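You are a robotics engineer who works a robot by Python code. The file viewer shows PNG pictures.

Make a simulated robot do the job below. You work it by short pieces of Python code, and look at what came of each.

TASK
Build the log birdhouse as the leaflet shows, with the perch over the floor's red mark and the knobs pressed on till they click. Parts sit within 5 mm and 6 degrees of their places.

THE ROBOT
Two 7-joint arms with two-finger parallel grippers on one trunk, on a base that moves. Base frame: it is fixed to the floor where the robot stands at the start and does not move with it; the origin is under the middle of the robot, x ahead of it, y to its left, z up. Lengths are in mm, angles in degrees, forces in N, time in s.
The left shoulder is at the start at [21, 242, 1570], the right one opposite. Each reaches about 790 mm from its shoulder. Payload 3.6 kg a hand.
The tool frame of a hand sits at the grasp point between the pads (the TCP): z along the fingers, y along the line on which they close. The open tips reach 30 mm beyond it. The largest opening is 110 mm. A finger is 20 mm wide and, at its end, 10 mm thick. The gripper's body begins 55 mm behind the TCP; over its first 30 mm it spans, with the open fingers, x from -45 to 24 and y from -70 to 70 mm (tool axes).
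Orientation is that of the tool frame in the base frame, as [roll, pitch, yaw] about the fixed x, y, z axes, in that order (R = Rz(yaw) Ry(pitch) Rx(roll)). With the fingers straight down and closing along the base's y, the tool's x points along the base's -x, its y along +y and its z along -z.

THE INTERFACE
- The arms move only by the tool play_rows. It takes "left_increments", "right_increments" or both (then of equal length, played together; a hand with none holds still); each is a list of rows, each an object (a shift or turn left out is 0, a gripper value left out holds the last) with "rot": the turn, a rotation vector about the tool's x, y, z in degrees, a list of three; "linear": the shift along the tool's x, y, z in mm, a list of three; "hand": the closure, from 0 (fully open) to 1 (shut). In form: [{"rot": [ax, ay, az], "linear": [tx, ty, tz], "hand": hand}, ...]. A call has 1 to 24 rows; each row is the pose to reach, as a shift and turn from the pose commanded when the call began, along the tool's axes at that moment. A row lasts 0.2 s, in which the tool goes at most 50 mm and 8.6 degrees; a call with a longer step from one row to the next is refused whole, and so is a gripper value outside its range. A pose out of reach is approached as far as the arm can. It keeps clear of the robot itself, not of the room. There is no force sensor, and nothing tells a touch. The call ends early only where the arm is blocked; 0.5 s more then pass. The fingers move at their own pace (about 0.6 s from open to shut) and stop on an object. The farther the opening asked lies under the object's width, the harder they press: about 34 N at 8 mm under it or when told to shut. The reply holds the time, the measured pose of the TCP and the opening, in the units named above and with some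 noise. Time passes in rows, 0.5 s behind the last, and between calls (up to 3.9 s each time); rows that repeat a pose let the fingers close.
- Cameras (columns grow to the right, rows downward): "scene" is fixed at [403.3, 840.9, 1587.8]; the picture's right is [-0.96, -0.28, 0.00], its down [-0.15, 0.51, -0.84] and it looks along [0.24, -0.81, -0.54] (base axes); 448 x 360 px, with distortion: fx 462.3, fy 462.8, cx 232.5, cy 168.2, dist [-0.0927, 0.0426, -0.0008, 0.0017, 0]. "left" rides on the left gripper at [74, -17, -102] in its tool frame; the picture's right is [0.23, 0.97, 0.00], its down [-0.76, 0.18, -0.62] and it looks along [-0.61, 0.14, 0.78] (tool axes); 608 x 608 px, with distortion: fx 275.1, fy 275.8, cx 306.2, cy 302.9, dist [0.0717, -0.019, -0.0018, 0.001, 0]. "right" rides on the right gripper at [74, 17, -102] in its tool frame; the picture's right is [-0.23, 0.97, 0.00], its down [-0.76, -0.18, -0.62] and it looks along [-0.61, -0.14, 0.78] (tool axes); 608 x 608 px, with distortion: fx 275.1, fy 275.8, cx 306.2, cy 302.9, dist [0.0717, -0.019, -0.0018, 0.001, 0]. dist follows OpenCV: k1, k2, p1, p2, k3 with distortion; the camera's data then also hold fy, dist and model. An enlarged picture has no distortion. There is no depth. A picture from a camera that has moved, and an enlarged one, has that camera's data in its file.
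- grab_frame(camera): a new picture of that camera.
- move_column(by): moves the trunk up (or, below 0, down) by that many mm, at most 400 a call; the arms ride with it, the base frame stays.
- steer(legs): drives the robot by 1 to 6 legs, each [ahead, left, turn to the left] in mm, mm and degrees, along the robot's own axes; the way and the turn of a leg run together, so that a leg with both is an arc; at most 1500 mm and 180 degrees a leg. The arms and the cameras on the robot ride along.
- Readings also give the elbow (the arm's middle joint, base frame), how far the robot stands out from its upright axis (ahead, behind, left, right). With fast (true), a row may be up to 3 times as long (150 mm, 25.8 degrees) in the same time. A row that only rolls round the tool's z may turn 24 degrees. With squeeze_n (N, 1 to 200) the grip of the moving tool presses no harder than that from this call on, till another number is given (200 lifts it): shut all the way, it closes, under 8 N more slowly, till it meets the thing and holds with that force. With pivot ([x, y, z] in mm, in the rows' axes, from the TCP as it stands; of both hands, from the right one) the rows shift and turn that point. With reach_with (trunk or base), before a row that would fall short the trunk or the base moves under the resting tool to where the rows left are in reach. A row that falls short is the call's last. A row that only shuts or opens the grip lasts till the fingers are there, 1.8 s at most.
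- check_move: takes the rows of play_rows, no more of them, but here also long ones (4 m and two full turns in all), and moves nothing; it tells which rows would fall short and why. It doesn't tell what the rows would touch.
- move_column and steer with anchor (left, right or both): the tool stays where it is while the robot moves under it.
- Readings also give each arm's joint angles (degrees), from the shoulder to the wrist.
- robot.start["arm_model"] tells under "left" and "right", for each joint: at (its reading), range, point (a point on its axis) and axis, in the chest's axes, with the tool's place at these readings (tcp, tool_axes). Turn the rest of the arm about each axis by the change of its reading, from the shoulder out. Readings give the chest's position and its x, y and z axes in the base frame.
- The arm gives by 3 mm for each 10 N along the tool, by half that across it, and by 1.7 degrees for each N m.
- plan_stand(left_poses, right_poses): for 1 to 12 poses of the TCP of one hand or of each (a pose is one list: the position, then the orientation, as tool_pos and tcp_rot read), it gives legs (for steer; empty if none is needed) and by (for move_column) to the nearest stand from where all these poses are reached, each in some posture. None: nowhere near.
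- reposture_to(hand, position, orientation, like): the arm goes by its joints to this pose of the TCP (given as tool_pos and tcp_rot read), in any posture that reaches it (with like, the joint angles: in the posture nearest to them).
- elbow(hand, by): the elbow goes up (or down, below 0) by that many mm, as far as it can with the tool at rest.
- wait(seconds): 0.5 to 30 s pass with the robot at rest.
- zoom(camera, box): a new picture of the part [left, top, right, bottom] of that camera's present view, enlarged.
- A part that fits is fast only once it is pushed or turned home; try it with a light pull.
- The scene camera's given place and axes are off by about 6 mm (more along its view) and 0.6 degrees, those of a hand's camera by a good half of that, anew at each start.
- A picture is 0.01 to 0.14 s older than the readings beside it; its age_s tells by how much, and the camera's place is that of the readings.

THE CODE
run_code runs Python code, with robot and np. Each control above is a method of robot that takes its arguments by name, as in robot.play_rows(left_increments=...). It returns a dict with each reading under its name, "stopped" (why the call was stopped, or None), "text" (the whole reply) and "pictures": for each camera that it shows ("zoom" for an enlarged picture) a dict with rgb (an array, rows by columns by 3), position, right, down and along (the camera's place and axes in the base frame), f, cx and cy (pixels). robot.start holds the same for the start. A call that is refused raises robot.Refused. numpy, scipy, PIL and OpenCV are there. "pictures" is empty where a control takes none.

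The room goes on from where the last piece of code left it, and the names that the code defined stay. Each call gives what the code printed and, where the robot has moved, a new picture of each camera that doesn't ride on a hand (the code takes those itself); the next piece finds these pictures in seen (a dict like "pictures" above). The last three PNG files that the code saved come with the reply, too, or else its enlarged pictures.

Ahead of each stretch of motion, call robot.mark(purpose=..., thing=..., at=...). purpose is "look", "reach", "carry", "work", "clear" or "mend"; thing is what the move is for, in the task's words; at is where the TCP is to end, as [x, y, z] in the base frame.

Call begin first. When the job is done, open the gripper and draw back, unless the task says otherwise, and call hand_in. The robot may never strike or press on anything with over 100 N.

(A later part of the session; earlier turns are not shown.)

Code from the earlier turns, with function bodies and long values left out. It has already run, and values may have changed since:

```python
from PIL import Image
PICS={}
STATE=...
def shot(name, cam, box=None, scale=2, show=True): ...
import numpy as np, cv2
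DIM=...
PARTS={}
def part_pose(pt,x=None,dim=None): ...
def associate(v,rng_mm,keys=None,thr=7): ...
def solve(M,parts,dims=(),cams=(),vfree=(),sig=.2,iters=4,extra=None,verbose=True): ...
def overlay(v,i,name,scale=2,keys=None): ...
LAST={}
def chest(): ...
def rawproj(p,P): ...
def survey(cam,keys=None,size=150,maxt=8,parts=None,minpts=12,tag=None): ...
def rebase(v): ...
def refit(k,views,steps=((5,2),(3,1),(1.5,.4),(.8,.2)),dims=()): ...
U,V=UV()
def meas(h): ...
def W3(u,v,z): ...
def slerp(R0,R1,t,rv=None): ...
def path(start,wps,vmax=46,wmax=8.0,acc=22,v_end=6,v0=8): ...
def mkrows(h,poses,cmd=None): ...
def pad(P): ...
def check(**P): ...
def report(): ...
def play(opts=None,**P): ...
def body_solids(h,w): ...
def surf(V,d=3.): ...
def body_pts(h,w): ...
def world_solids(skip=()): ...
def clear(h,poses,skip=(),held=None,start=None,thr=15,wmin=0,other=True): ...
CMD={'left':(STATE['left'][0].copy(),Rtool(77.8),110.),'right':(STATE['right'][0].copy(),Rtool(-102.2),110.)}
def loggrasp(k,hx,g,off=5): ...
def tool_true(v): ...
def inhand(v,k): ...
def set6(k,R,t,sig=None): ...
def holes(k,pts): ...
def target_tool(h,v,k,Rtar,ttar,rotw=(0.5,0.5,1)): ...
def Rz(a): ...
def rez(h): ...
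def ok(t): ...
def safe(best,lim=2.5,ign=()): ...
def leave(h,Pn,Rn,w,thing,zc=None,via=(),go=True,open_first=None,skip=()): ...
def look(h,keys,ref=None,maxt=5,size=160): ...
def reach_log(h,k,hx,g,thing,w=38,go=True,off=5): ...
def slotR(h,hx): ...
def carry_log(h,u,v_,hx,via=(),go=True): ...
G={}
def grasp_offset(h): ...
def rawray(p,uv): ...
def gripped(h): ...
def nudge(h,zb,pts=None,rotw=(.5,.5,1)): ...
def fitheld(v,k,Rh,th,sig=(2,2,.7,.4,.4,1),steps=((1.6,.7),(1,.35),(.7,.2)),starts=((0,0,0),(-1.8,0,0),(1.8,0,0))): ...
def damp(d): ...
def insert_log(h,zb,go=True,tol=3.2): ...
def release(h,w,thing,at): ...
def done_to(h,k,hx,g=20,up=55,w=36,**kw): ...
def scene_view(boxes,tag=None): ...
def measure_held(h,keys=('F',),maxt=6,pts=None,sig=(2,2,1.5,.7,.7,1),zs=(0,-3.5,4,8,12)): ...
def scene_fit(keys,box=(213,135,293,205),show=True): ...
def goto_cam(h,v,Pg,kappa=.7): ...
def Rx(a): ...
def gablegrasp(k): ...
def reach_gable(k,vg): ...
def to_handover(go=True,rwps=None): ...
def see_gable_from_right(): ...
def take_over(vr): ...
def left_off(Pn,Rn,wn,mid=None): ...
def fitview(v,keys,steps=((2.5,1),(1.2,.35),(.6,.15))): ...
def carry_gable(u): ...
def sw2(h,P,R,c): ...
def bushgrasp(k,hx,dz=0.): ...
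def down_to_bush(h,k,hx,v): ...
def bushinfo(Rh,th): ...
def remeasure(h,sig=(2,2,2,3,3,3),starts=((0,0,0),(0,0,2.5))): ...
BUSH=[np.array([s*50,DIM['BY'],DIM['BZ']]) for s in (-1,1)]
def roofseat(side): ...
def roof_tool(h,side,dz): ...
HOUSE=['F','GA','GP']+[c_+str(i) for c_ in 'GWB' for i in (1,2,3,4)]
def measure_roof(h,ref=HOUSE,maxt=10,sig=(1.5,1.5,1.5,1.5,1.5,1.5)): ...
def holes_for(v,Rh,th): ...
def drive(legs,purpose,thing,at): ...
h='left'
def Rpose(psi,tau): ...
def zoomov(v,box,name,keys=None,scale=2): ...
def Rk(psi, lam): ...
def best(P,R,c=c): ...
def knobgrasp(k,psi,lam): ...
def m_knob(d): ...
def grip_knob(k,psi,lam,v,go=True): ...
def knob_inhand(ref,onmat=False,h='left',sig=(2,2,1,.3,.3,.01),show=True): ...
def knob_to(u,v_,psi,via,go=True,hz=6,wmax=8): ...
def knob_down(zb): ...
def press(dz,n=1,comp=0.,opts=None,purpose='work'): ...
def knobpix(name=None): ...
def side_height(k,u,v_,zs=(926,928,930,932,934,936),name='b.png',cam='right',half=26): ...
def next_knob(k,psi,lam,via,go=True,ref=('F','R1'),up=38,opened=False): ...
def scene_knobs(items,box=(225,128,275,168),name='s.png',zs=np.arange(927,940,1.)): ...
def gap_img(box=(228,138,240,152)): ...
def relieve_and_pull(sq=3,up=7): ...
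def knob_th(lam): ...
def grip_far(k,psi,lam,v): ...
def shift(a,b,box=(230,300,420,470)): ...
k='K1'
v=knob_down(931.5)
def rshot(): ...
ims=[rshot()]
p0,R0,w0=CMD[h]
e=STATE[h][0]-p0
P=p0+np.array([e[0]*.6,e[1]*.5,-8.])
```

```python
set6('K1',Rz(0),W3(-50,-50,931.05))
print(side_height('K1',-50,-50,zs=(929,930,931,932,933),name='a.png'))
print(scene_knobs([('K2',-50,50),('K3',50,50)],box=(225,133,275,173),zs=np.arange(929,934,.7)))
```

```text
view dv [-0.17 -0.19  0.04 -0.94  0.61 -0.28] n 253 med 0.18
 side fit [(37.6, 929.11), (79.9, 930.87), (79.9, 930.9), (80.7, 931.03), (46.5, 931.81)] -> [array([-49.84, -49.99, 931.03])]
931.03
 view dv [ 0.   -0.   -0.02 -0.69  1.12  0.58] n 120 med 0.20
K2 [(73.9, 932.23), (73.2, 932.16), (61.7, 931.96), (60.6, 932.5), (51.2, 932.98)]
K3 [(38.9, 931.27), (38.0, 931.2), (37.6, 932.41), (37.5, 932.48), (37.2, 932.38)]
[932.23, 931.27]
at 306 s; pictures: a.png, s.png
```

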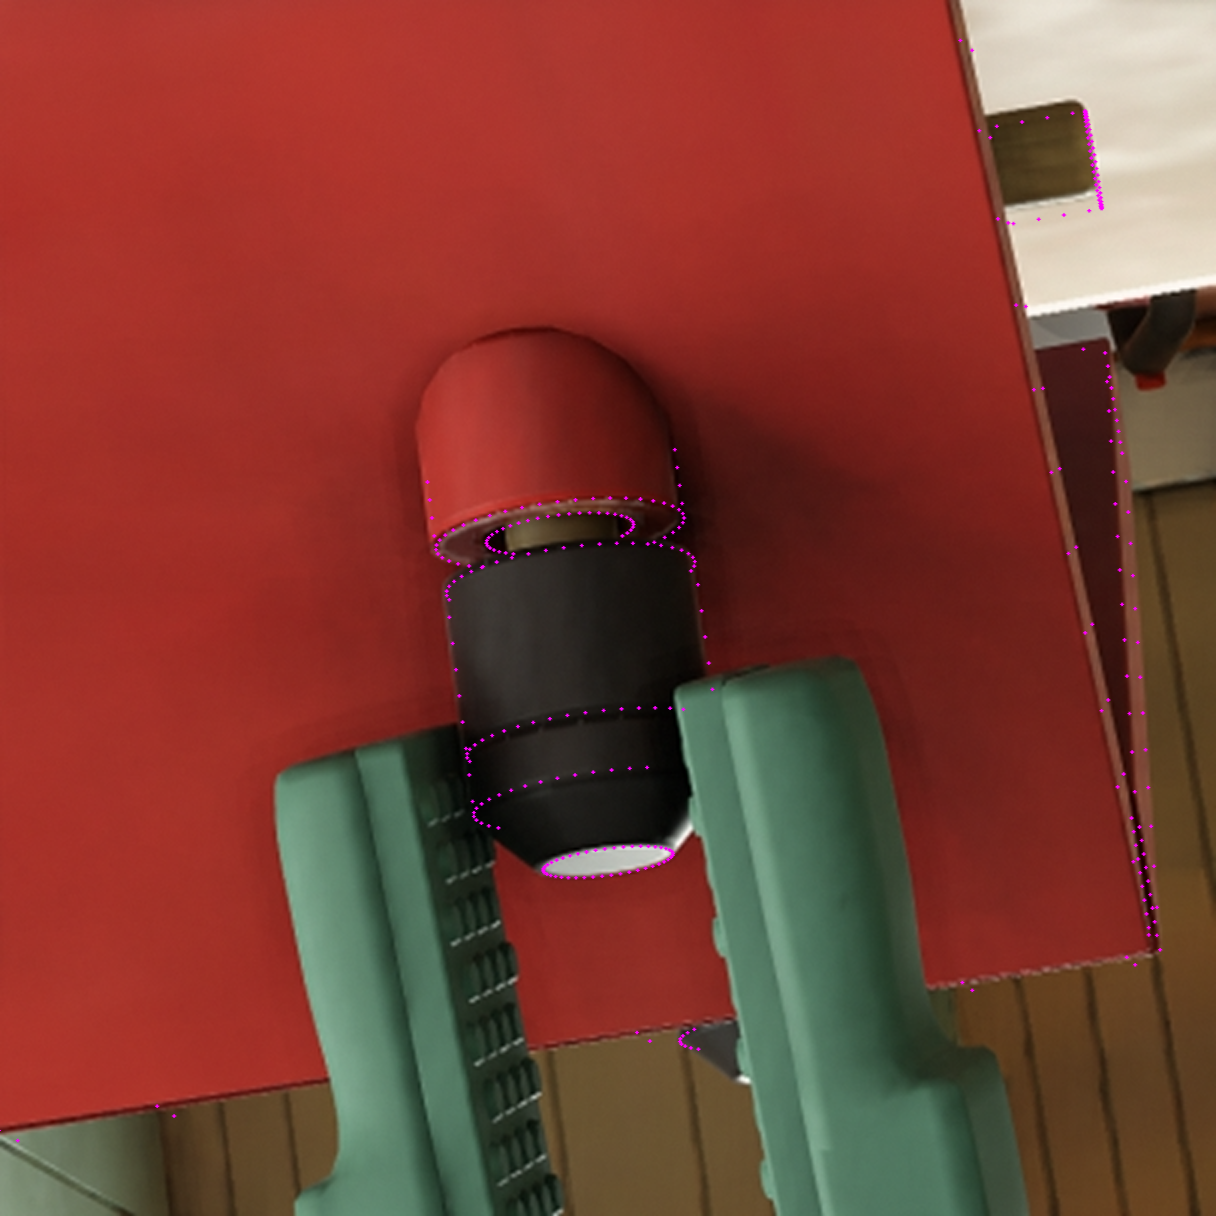

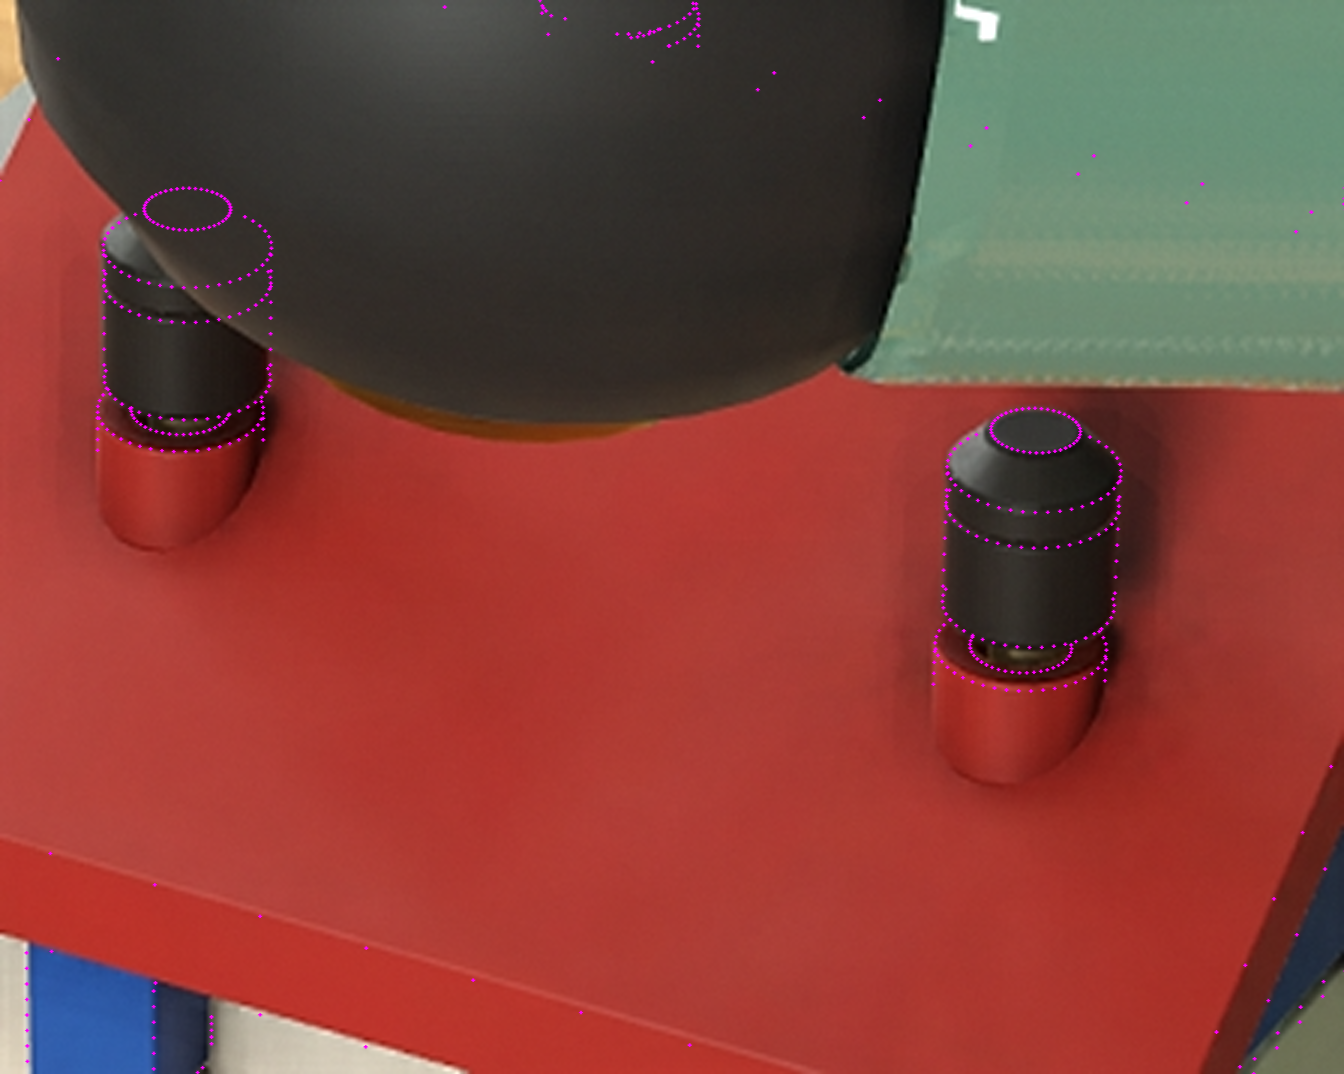

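```python
shot('a','right',[108,262,160,314],scale=2)
shot('b','left',None,scale=1)
# earlier close view of the finished panel from the left camera
best_=[(n,p['box']) for n,p in PICS.items() if p.get('cam')=='left' and p['box'] is not None][-1]; print(best_)
shot('s','scene',[165,132,205,164],scale=2);
```

```text
('L135_2', [np.float64(458.0), np.float64(153.0), np.float64(608.0), np.float64(303.0)])
at 306 s; pictures: a.png, b.png, s.png
```

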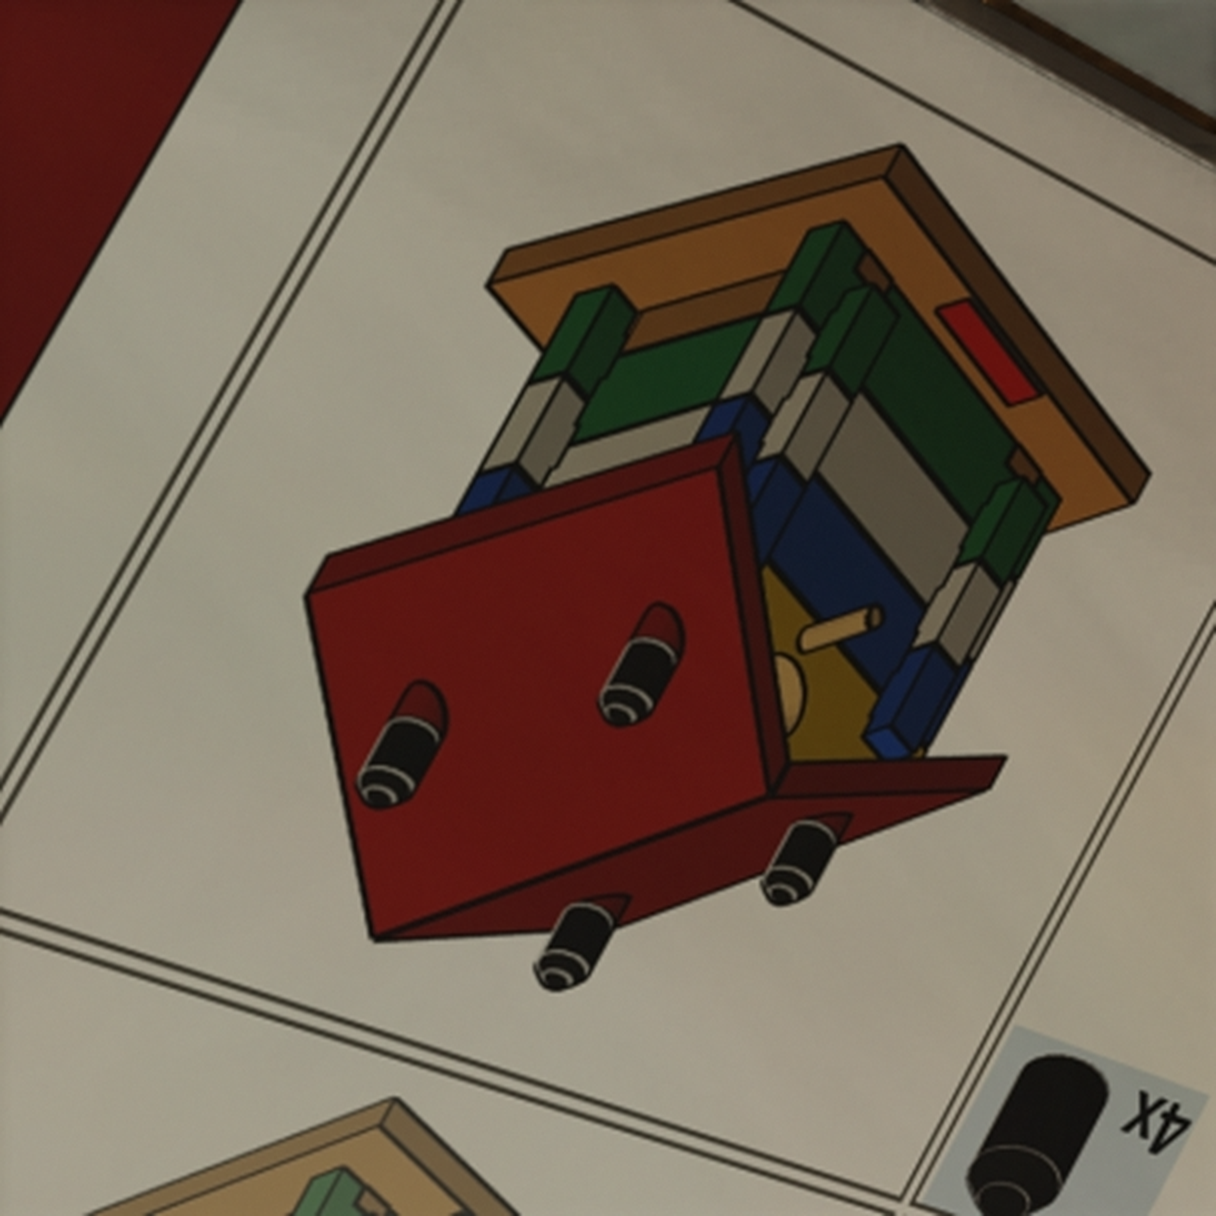

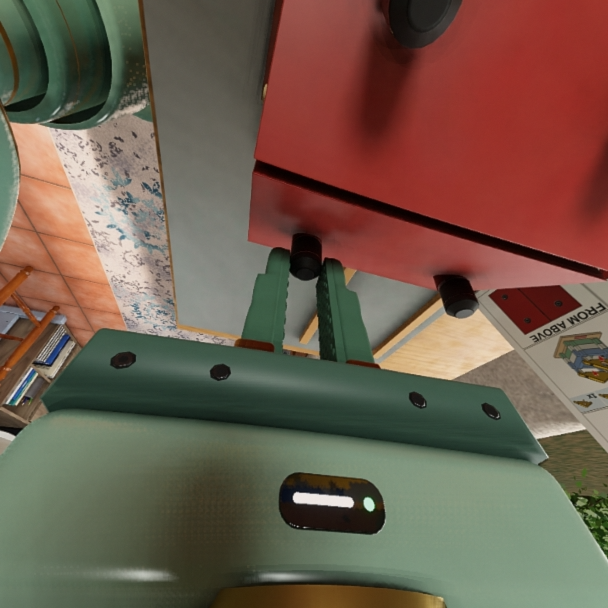

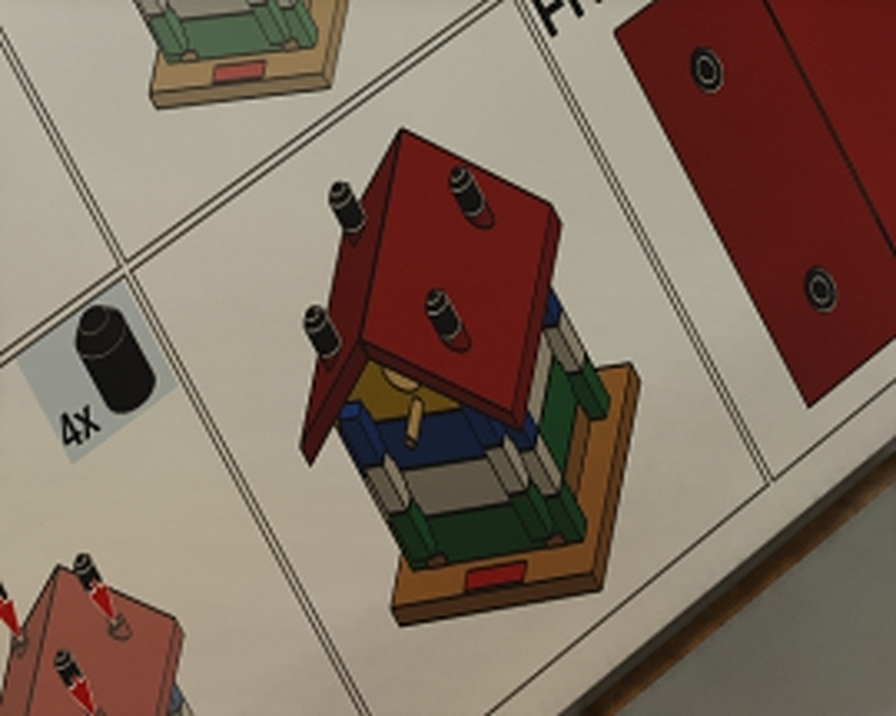

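```python
h='left'; set6('K1',Rz(0),W3(-50,-50,931.05)); set6('K2',Rz(0),W3(-50,50,931.05)); set6('K3',Rz(0),W3(50,50,931.05))
p0,R0=STATE[h][0].copy(),CMD[h][1]; c,Rc=chest()
Pe=W3(-100,230,1040)
pl=path((p0,R0,32.),[dict(p=p0-R0[:,2]*60,r=32),dict(p=Pe,w=110)],v_end=10)
b=clear(h,pl[1:],start=pl[0],thr=25); t=check(left=pl); print([best(q[0],q[1])[1] for q in pl[::2]+pl[-1:]])
if ok(t) and safe(b,4):
    robot.mark(purpose='clear',thing='knob',at=Pe.round().tolist())
    play(opts=dict(squeeze_n=200),rezero=False,left=[(p0,R0,32.)])
    if LAST['left_grip_width']>27:
        pr,Rr,_=CMD['right']
        play(left=pl,right=[(pr,Rr,32+78*min(1,(i+1)/5)) for i in range(len(pl))])
shot('a','left',None,scale=1); shot('b','right',None,scale=1)
shot('s','scene',[205,120,305,215],scale=2);
```

```text
clear left {('hand', 'K1'): (20.5, 1)}
check 9 rows: every row is in reach
[(22, 110, 14), (19, 110, 6), (15, 105, -3), (14, 106, -20), (12, 97, -22), (12, 97, -22)]
 l uvz [-47.59 -49.12 973.1 ] w 31.5 err [ 1.4 -0.6 -1. ] [ 0.18 -0.19  0.02] q [110.  38. -90. 122. 125. -92.  26.] elb [-121.  263. 1152.] sw 91
 r uvz [ -90.81 -371.03 1004.9 ] w 32.3 err [-0.22  1.36 -0.14] [-0.24 -0.09  0.18] q [ 85.  83. -63. 132. 143. -84. -19.] elb [-307. -699. 1107.] sw 85
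 t 307.7 chest [-390.27 -131.43] 1120.0
 l uvz [ -99.84  230.07 1040.2 ] w 110.0 err [0.17 0.03 0.2 ] [0.21 0.   0.27] q [ 118.   87.  -82.  124.  156. -122.   -2.] elb [-347.  400. 1132.] sw 77
 r uvz [ -90.46 -372.08 1005.3 ] w 110.1 err [-0.12  0.26  0.26] [-0.1   0.05 -0.01] q [ 85.  83. -63. 132. 143. -85. -19.] elb [-307. -699. 1107.] sw 84
 t 310.5 chest [-390.29 -131.33] 1120.0
at 311 s; pictures: scene, a.png, b.png, s.png
```

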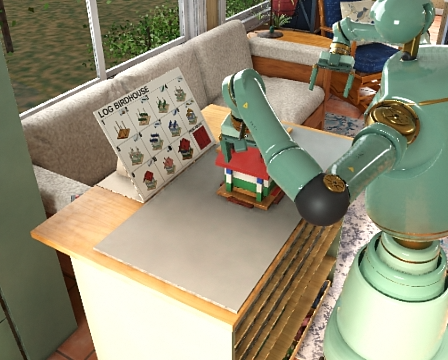

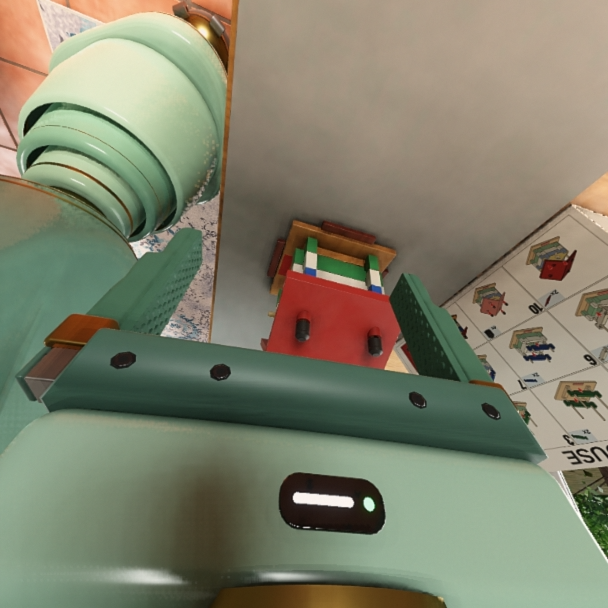

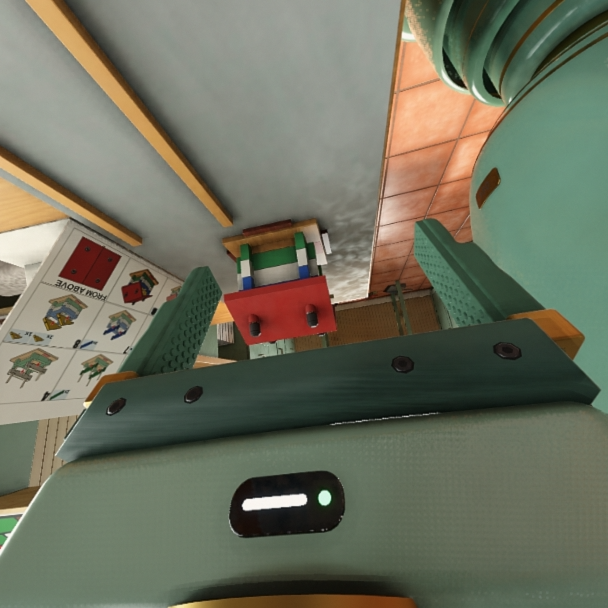

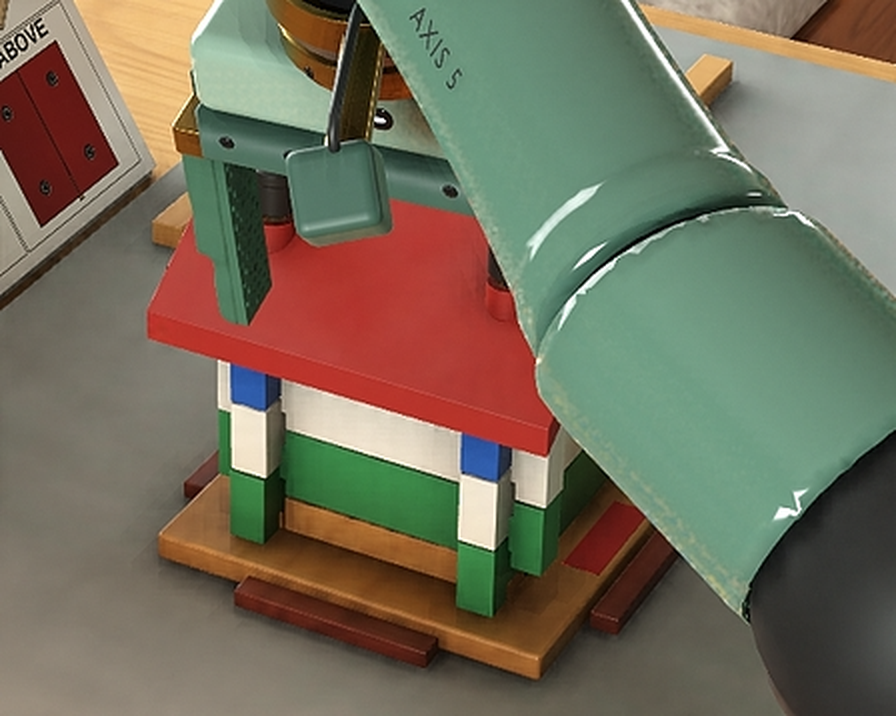

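```python
ims=[]
for cam,ks in (('left',[('K2',-50,50),('K3',50,50)]),('right',[('K1',-50,-50),('K4',50,-50)])):
    vs=rebase(survey(cam,keys=['F','R1','R2','K1','K2','K3','K4'],maxt=7,size=70)); vs['mg']=-2
    fitview(vs,['F'],steps=((2.5,1),(1.2,.35),(.7,.2))); fitview(vs,HOUSE+['R1','R2'],steps=((2.5,1),(1.2,.35),(.7,.2)))
    for k,u,v_ in ks:
        res=[]
        for z in (929,930,931,932,933,934):
            set6(k,Rz(0),W3(u,v_,z),(.3,.3,3,.01,.01,.01))
            for rng,sg in ((1.2,.5),(.7,.25)):
                M=associate(vs,rng,[k],thr=6)
                if M: solve(M,[k],sig=sg,verbose=False)
            res.append((sum(np.exp(-(m['r']/.25)**2).sum() for m in M),dict(PARTS[k])))
        PARTS[k]=max(res,key=lambda r:r[0])[1]; print(k,holes(k,[np.zeros(3)]))
    rk='R1' if cam=='left' else 'R2'; set6(rk,*part_pose(PARTS[rk]),(1,1,1.5,1,1,1)); refit(rk,[vs],((1.5,.5),(.7,.2))); print(holes(rk,BUSH))
    box=[255,215,410,370] if cam=='left' else [212,205,357,350]
    ims.append(np.rot90(np.asarray(shot('zz',cam,box,show=False)['rgb']).astype(np.uint8),2))
Image.fromarray(np.concatenate(ims,1)).save('a.png')
clear('left',[CMD['left']],thr=200,other=False); clear('right',[CMD['right']],thr=300,other=False);
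```

```text
view dv [ 0.1  -0.05  0.02  0.11  1.29 -0.72] n 104 med 0.17
 view dv [ 0.17  0.11 -0.01  0.75  1.38  1.02] n 860 med 0.20
K2 [array([-49.69,  50.08, 931.78])]
K3 [array([ 50.3 ,  50.18, 931.28])]
n 175 med 0.078 in.3 0.92
R1 [ 662.24 -296.83  947.35   -0.11    0.3     0.14] [0.17 0.46 0.63 0.52 0.23 0.21]
[array([ 49.87,  51.59, 928.01]), array([-50.13,  51.39, 928.17])]
Traceback (most recent call last):
  File "code166", line 3, in <module>
    vs=rebase(survey(cam,keys=['F','R1','R2','K1','K2','K3','K4'],maxt=7,size=70)); vs['mg']=-2
              ~~~~~~^^^^^^^^^^^^^^^^^^^^^^^^^^^^^^^^^^^^^^^^^^^^^^^^^^^^^^^^^^^^^
  File "code22", line 11, in survey
    o,Rc=view_pose(v); H=view_hulls(v); pts=[]
                         ~~~~~~~~~~^^^
TypeError: 'list' object is not callable
at 311 s; pictures: 1107_zoom.png, 1108_zoom.png, 1109_zoom.png
```

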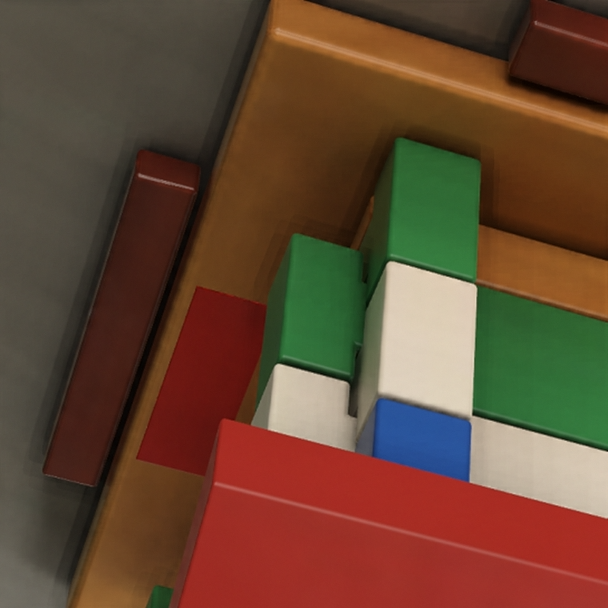

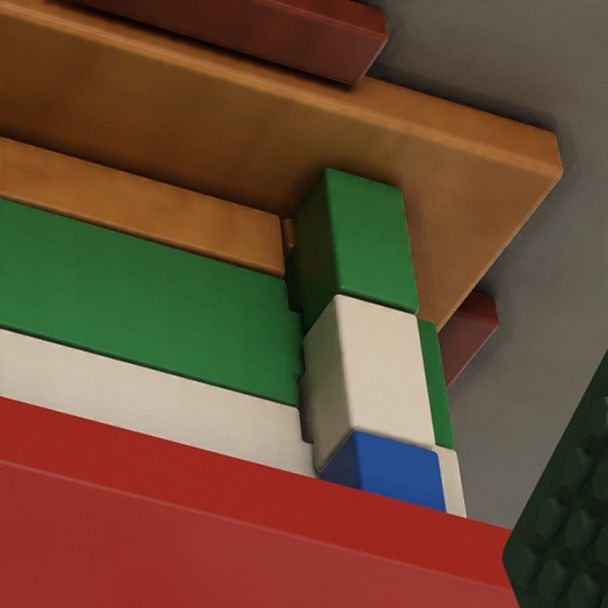

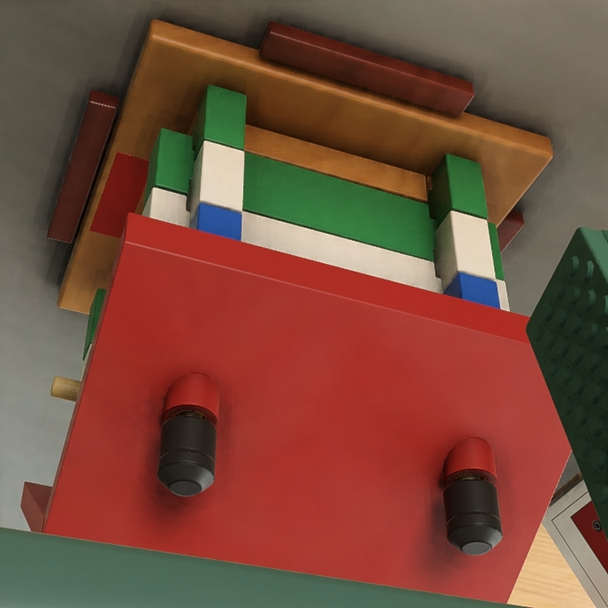

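```python
def box(x0,x1,y0,y1,z0,z1):
    return np.array([[x,y,z] for x in (x0,x1) for y in (y0,y1) for z in (z0,z1)],float)
cam='right'
vs=rebase(survey(cam,keys=['F','R2','K1','K4'],maxt=7,size=70)); vs['mg']=-2
fitview(vs,HOUSE+['R2'],steps=((2.5,1),(1.2,.35),(.7,.2)))
for k,u,v_ in [('K1',-50,-50),('K4',50,-50)]:
    res=[]
    for z in (929,930,931,932,933,934):
        set6(k,Rz(0),W3(u,v_,z),(.3,.3,3,.01,.01,.01))
        for rng,sg in ((1.2,.5),(.7,.25)):
            M=associate(vs,rng,[k],thr=6)
            if M: solve(M,[k],sig=sg,verbose=False)
        res.append((sum(np.exp(-(m['r']/.25)**2).sum() for m in M),dict(PARTS[k])))
    PARTS[k]=max(res,key=lambda r:r[0])[1]; print(k,holes(k,[np.zeros(3)]))
set6('R2',*part_pose(PARTS['R2']),(1,1,1.5,1,1,1)); refit('R2',[vs],((1.5,.5),(.7,.2))); print(holes('R2',BUSH))
im=np.rot90(np.asarray(shot('zz',cam,[215,210,355,350],show=False)['rgb']).astype(np.uint8),2)
Image.fromarray(np.concatenate([ims[0],im],1)).save('a.png')
for hh in ('left','right'):
    bb=clear(hh,[CMD[hh]],thr=1,other=False); Pw=body_pts(hh,110)@CMD[hh][1].T+CMD[hh][0]
    Hp=np.concatenate([surf(s,6) for kk,s in world_solids() if kk in ('R1','R2','K1','K2','K3','K4')])
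    from scipy.spatial import cKDTree
    print(hh,'distance to the house',cKDTree(Hp).query(Pw)[0].min().round())
```

```text
view dv [-0.06  0.14  0.    0.43  0.69  0.25] n 929 med 0.20
K1 [array([-49.7 , -50.04, 931.18])]
K4 [array([ 50.22, -50.07, 931.01])]
n 250 med 0.101 in.3 0.91
R2 [ 663.93 -290.34  947.22    0.1     0.16    0.06] [0.23 0.35 0.22 0.19 0.1  0.18]
[array([-49.83, -51.64, 928.53]), array([ 50.17, -51.58, 928.15])]
clear left {}
left distance to the house 172.0
clear right {}
right distance to the house 273.0
at 311 s; pictures: a.png
```

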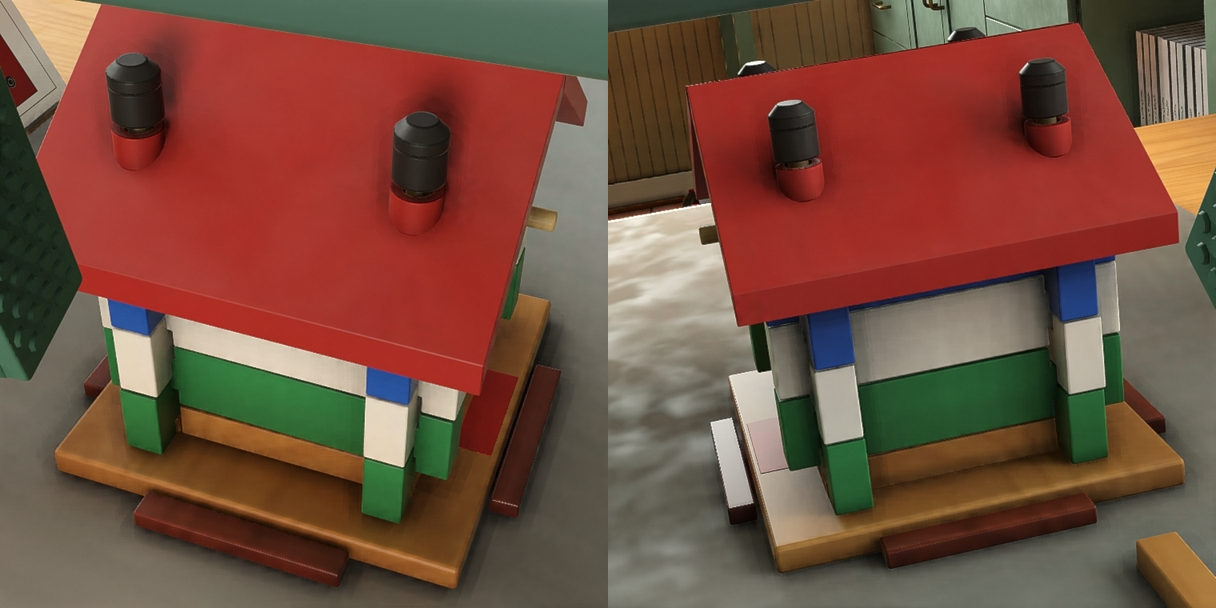

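Request:
hand_in()

```text
Handed in.
```

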